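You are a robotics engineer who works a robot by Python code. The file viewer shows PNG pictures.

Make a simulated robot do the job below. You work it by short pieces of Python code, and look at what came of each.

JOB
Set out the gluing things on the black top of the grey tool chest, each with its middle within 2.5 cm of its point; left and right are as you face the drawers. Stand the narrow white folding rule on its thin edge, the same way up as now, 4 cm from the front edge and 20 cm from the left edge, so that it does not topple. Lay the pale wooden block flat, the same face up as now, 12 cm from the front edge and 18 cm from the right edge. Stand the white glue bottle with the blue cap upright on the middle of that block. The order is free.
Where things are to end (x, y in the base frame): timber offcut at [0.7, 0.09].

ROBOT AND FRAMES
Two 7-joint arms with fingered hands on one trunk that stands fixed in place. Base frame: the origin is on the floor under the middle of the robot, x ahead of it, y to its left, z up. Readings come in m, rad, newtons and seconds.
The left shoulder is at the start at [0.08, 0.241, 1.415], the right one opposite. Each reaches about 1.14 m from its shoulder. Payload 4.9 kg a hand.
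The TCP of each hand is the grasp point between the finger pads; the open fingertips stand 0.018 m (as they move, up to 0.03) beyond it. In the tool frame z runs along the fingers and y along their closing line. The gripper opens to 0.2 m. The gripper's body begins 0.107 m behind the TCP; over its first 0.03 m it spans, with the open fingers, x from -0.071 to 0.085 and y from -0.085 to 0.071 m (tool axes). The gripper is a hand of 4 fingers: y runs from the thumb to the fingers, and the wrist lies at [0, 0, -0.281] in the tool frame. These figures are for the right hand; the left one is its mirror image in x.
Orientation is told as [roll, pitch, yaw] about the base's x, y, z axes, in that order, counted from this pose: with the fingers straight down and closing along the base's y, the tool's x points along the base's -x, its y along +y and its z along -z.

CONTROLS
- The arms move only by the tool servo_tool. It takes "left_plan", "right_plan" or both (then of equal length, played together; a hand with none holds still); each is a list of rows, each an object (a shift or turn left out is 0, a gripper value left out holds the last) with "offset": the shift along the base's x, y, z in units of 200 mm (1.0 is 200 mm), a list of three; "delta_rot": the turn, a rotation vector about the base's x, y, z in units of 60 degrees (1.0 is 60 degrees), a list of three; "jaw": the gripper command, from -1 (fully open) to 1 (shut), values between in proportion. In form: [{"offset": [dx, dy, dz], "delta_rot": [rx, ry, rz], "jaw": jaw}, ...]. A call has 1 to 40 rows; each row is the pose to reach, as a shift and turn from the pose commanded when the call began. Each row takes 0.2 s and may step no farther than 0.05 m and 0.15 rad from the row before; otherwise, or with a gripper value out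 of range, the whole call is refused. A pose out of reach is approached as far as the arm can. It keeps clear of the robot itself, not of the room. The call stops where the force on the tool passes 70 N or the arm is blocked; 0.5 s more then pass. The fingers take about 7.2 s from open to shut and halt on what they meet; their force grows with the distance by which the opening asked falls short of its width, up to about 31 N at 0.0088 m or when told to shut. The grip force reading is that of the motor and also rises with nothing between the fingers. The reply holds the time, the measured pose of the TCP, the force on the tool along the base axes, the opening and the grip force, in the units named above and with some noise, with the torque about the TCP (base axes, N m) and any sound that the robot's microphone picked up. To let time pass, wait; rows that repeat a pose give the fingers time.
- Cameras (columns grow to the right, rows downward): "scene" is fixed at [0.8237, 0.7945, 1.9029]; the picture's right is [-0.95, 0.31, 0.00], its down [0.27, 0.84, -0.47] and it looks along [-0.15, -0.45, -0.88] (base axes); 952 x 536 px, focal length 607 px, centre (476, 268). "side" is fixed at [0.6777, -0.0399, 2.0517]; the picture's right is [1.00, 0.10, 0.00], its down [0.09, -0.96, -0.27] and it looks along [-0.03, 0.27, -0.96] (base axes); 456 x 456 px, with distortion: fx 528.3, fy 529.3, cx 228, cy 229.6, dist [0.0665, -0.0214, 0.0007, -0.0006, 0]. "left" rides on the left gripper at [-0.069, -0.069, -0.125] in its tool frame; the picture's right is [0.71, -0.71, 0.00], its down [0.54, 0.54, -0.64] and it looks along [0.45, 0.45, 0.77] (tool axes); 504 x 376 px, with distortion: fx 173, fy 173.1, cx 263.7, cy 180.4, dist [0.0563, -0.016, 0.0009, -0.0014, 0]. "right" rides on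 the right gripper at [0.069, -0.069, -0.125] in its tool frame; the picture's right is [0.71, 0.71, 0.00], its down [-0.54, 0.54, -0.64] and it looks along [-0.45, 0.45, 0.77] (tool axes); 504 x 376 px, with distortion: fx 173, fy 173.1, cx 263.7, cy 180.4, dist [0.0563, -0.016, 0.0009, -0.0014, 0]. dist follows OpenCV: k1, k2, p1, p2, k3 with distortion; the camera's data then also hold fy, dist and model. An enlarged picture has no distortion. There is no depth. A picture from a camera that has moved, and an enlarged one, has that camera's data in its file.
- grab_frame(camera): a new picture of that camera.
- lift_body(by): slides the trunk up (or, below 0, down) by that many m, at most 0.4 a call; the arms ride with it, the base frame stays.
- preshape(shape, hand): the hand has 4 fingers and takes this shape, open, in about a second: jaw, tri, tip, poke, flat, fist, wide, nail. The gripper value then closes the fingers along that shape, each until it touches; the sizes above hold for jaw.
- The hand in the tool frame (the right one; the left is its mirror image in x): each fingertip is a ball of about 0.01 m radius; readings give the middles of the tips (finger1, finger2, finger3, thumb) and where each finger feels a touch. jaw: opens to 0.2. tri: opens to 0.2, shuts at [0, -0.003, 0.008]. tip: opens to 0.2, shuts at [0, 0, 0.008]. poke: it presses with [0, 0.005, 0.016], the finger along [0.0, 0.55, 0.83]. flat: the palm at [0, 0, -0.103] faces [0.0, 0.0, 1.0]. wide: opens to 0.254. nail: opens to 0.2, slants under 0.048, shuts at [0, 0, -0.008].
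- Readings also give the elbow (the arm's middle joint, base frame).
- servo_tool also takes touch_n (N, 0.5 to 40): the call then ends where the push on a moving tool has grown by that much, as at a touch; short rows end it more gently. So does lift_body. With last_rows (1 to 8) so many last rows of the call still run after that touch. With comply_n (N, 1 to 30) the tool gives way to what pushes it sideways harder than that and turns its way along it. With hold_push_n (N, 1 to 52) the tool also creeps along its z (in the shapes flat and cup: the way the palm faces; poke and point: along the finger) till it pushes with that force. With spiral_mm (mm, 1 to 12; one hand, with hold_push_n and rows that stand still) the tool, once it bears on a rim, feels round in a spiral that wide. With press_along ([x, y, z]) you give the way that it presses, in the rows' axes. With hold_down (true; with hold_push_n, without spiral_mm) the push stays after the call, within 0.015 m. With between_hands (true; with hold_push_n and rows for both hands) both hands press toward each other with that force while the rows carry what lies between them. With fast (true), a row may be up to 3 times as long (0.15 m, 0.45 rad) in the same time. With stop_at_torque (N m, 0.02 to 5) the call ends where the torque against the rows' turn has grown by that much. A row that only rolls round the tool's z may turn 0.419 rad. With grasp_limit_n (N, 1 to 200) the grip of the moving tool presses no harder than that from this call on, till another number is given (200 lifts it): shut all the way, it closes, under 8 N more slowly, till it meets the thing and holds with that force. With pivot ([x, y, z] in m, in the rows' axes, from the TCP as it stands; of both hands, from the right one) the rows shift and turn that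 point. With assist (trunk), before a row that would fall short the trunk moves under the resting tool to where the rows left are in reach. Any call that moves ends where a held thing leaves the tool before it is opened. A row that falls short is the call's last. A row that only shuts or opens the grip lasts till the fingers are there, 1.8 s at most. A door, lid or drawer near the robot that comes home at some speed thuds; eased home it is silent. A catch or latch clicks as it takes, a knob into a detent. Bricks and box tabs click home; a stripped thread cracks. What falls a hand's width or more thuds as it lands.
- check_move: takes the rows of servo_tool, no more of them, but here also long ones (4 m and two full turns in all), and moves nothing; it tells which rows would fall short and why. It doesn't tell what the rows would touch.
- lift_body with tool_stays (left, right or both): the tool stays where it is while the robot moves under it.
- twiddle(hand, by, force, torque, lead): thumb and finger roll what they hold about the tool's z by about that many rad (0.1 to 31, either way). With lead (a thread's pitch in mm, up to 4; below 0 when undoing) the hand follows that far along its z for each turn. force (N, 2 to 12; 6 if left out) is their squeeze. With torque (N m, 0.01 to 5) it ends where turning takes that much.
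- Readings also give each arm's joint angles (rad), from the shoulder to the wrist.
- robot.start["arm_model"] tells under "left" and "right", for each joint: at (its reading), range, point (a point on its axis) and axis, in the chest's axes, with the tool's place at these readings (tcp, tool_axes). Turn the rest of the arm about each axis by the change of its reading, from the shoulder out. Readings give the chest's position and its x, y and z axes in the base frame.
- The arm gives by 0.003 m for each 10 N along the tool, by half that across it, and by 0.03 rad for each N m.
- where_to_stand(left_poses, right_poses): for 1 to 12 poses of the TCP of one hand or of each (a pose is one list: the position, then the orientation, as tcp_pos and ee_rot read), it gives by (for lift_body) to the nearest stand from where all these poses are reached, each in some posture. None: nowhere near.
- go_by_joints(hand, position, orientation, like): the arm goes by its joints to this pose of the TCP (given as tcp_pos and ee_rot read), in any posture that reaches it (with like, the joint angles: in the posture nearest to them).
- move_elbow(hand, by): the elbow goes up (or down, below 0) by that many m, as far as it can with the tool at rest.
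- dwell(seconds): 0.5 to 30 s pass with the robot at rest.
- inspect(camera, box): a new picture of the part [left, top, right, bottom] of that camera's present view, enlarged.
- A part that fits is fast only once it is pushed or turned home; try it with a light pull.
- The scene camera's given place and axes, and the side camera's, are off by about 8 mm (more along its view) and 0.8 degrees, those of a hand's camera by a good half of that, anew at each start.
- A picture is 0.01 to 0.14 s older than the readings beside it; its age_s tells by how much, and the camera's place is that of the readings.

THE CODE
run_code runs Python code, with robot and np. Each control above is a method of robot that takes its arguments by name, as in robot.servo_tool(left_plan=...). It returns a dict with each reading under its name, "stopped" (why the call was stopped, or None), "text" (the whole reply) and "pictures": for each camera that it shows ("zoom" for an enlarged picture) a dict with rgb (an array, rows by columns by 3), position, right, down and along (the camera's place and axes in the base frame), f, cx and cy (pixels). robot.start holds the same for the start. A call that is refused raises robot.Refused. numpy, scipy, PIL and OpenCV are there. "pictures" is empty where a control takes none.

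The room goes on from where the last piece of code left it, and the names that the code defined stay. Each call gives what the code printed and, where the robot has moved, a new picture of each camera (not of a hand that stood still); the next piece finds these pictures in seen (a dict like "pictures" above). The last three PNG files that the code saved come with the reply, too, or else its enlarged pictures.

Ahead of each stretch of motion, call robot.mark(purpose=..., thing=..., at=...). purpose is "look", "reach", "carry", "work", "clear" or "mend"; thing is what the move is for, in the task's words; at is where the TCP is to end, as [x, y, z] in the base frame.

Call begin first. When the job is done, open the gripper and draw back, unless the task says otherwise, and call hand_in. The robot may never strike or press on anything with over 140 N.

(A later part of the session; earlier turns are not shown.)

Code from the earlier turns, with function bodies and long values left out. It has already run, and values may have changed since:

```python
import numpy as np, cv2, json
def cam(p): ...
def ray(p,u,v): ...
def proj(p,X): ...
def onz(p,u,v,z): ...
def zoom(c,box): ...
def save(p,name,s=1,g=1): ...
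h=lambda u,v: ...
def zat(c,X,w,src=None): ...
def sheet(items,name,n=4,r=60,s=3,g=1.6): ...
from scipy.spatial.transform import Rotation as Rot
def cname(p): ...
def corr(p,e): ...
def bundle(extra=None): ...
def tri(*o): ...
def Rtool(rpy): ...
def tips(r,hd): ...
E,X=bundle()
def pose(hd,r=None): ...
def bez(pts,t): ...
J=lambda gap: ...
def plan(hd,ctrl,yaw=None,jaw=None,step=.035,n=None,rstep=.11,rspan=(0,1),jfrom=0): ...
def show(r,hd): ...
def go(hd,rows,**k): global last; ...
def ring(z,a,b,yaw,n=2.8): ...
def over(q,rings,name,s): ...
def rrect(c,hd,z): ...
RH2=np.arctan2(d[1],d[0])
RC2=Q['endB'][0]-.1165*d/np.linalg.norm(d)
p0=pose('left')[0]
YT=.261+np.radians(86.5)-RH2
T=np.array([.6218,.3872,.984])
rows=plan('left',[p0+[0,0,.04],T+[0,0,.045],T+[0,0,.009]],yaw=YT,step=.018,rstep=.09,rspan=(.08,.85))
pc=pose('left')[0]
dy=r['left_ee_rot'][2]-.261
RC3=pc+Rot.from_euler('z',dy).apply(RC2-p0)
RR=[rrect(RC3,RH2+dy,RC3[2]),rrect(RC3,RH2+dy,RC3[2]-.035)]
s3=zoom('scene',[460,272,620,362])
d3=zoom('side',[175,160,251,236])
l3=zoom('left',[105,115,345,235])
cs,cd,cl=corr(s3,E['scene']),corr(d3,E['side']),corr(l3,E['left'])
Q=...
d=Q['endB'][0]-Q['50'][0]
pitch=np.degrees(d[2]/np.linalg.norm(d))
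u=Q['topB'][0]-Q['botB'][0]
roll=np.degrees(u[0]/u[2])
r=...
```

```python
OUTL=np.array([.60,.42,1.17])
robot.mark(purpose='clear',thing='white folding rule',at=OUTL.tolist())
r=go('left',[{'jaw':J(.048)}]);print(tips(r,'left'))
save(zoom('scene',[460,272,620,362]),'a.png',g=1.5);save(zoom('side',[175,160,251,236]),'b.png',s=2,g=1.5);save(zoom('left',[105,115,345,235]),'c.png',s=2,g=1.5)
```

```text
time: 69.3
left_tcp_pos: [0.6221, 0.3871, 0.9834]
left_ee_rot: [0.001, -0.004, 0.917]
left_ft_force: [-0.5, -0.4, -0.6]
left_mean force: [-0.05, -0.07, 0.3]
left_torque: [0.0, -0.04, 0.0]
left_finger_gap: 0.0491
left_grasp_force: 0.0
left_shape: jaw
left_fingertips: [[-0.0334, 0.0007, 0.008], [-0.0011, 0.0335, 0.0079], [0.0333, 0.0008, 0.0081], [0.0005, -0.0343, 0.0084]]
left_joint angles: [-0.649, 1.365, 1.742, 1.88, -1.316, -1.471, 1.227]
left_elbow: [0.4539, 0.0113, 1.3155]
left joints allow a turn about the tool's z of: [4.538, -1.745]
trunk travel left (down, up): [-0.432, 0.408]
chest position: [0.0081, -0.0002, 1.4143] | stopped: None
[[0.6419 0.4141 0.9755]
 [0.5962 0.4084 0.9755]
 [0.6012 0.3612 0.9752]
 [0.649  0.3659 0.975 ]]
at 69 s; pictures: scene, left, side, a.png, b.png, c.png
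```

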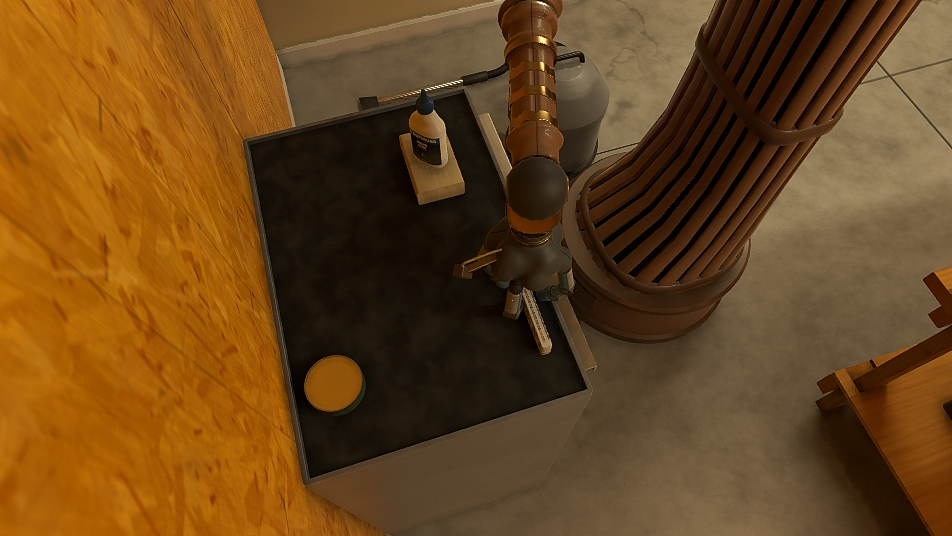

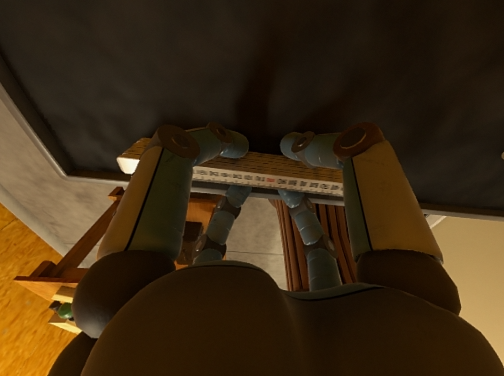

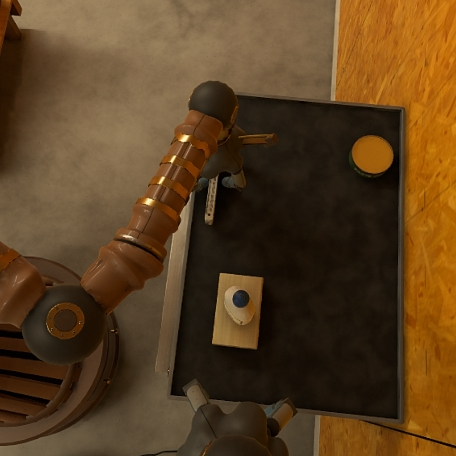

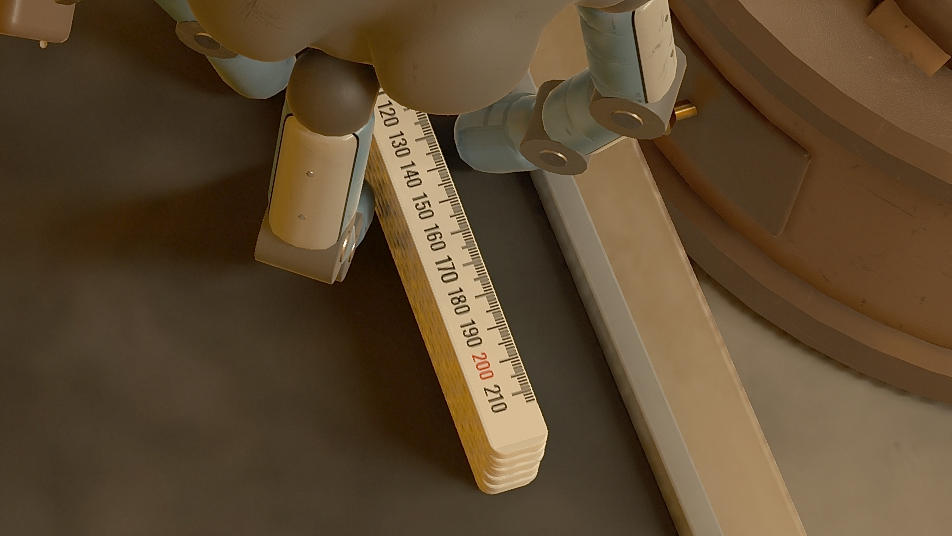

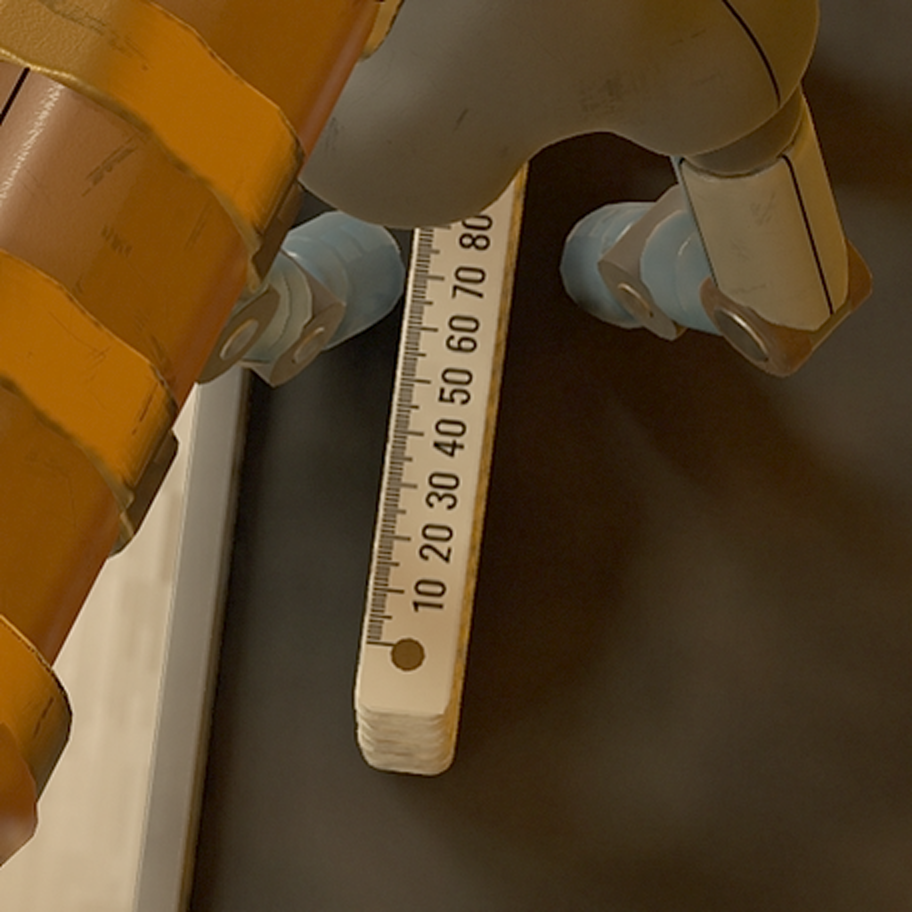

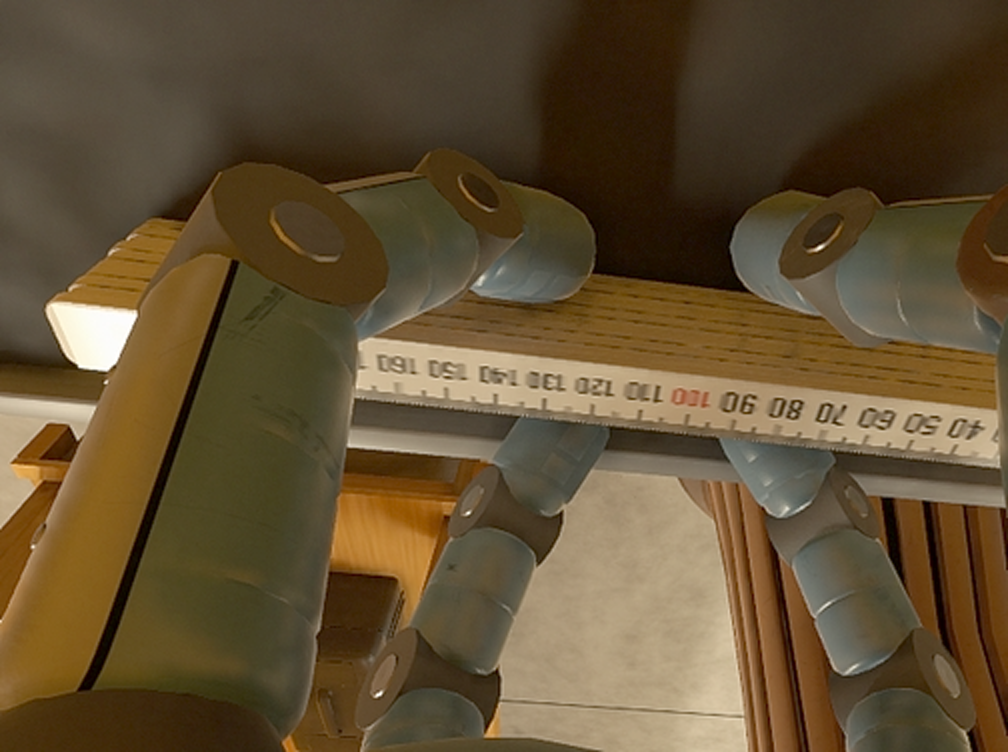

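```python
p0=pose('left')[0]
rows=plan('left',[p0+[0,0,.07],p0+[0,0,.14],OUTL],yaw=np.pi/4,rspan=(0,.08),jaw=-1,jfrom=.02,n=15)
r=go('left',rows)
f1=zoom('scene',[320,80,550,210]);f2=zoom('side',[195,265,285,355]);f3=zoom('left',[150,30,400,217])
save(f1,'a.png',g=1.4);save(f2,'b.png',s=2,g=1.4);save(f3,'c.png',s=2,g=1.4)
```

```text
time: 72.6
left_tcp_pos: [0.5993, 0.4206, 1.1681]
left_ee_rot: [0.004, 0.002, 0.791]
left_ft_force: [0.8, 0.4, 0.5]
left_torque: [0.01, -0.01, 0.02]
left_finger_gap: 0.1994
left_grasp_force: 0.1
left_shape: jaw
left_fingertips: [[-0.1095, 0.0, 0.0069], [0.0, 0.1088, 0.0082], [0.1101, 0.0, 0.0083], [0.0001, -0.1102, 0.0082]]
left_joint angles: [-0.59, 1.557, 1.464, 1.97, -1.597, -1.676, 0.981]
left_elbow: [0.4731, 0.0283, 1.407]
left joints allow a turn about the tool's z of: [4.014, -1.92]
trunk travel left (down, up): [-0.432, 0.408]
chest position: [0.0074, -0.0017, 1.4107] | stopped: None
at 73 s; pictures: scene, left, side, a.png, b.png, c.png
```

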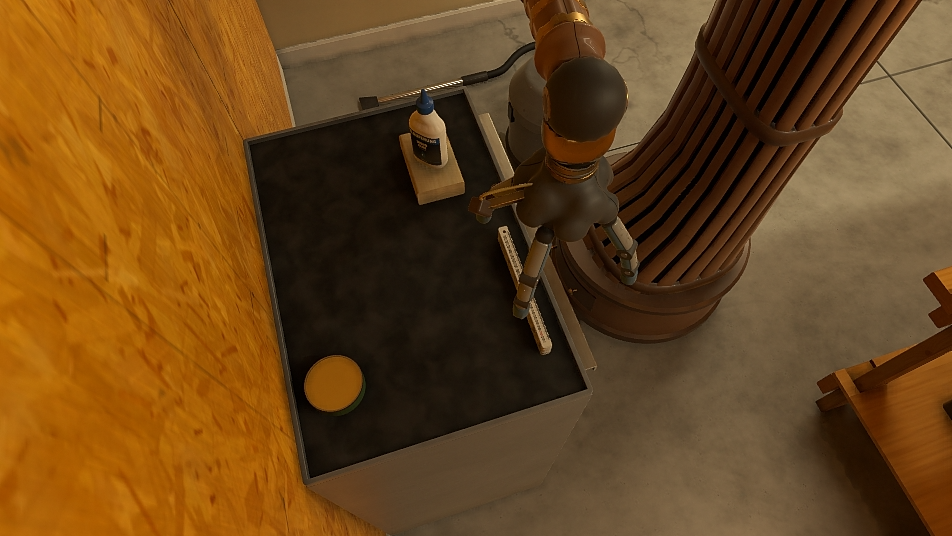

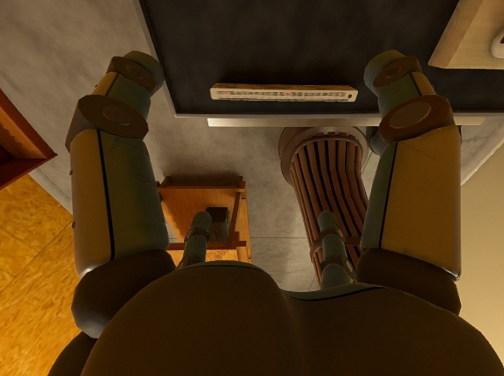

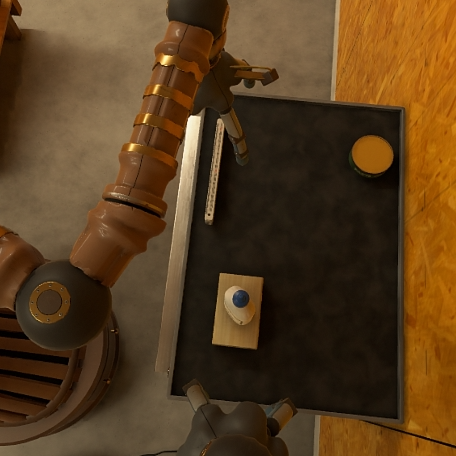

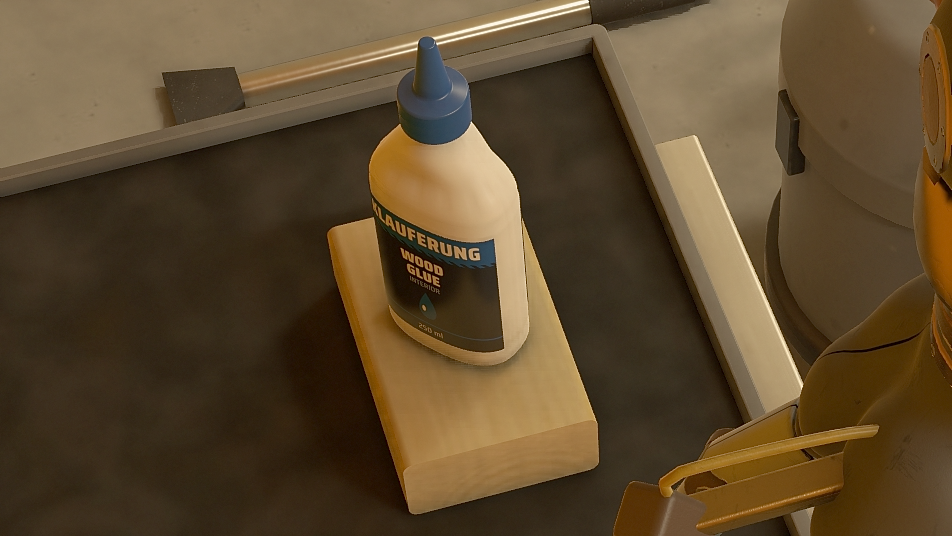

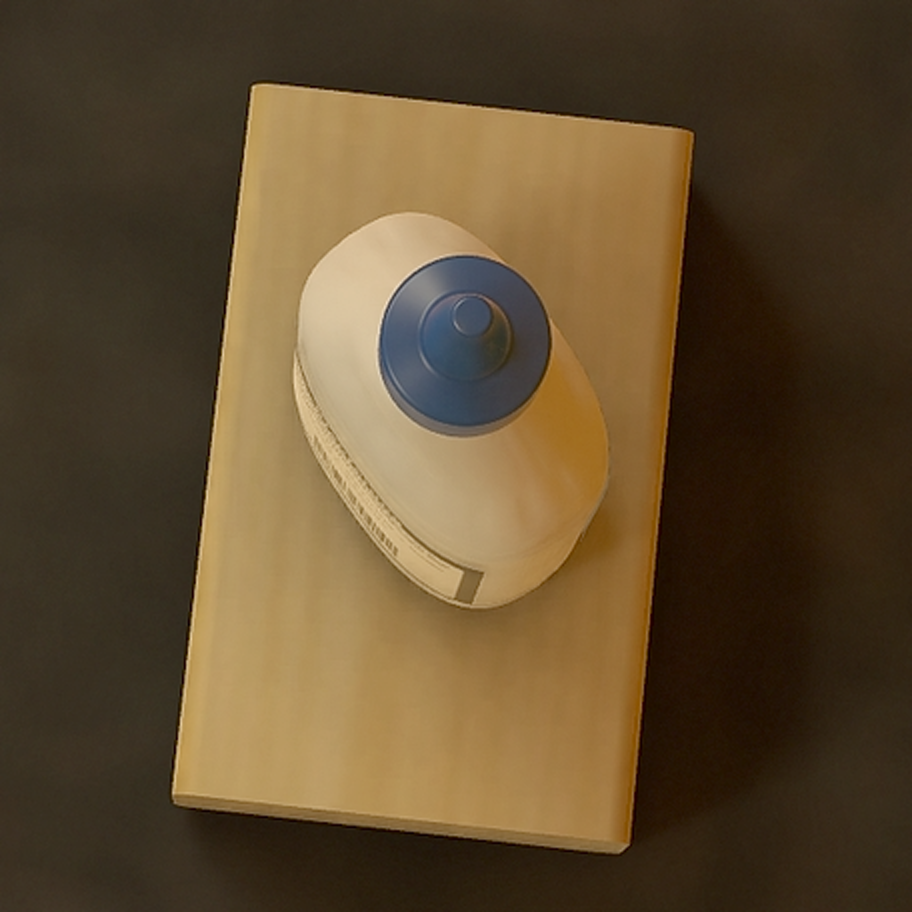

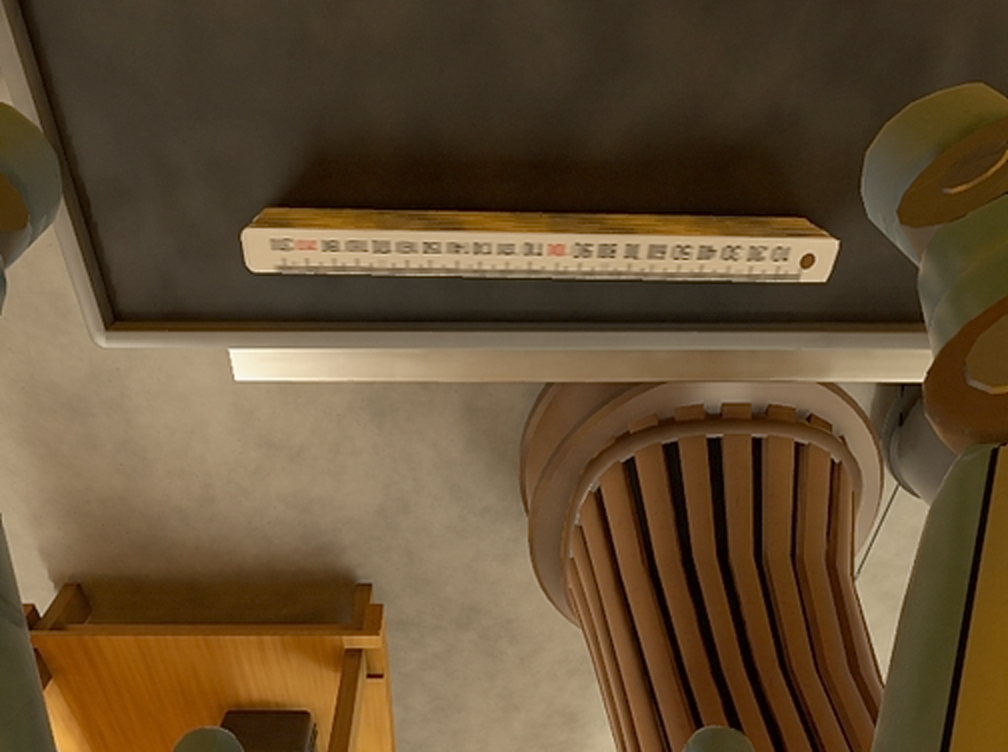

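```python
cs,cd,cl=corr(f1,E['scene']),corr(f2,E['side']),corr(f3,E['left'])
print('bottle',tri((cs,427,42),(cd,*h(472,314))))
print('block',np.mean([onz(cd,*h(u,v),.9958) for u,v in [(252,82),(694,129),(631,843),(172,793)]],0))
a=onz(cl,*h(243,250),.9921);b=onz(cl,*h(834,260),.9921);print('rule',(a+b)/2,a,b,'inner corner',onz(cl,*h(107,331),.9672),'outer',onz(cl,*h(96,346),.9672))
```

```text
bottle (array([0.6989, 0.0918, 1.1711]), [6.676669848643139e-05, 6.676669848633576e-05])
block [0.6989 0.0906 0.9958]
rule [0.6224 0.3886 0.9921] [0.6239 0.5054 0.9921] [0.621  0.2718 0.9921] inner corner [0.5833 0.5811 0.9672] outer [0.5764 0.5884 0.9672]
at 73 s; pictures: none, as the robot has not moved
```

Request:
hand_in()

```text
Handed in.
```

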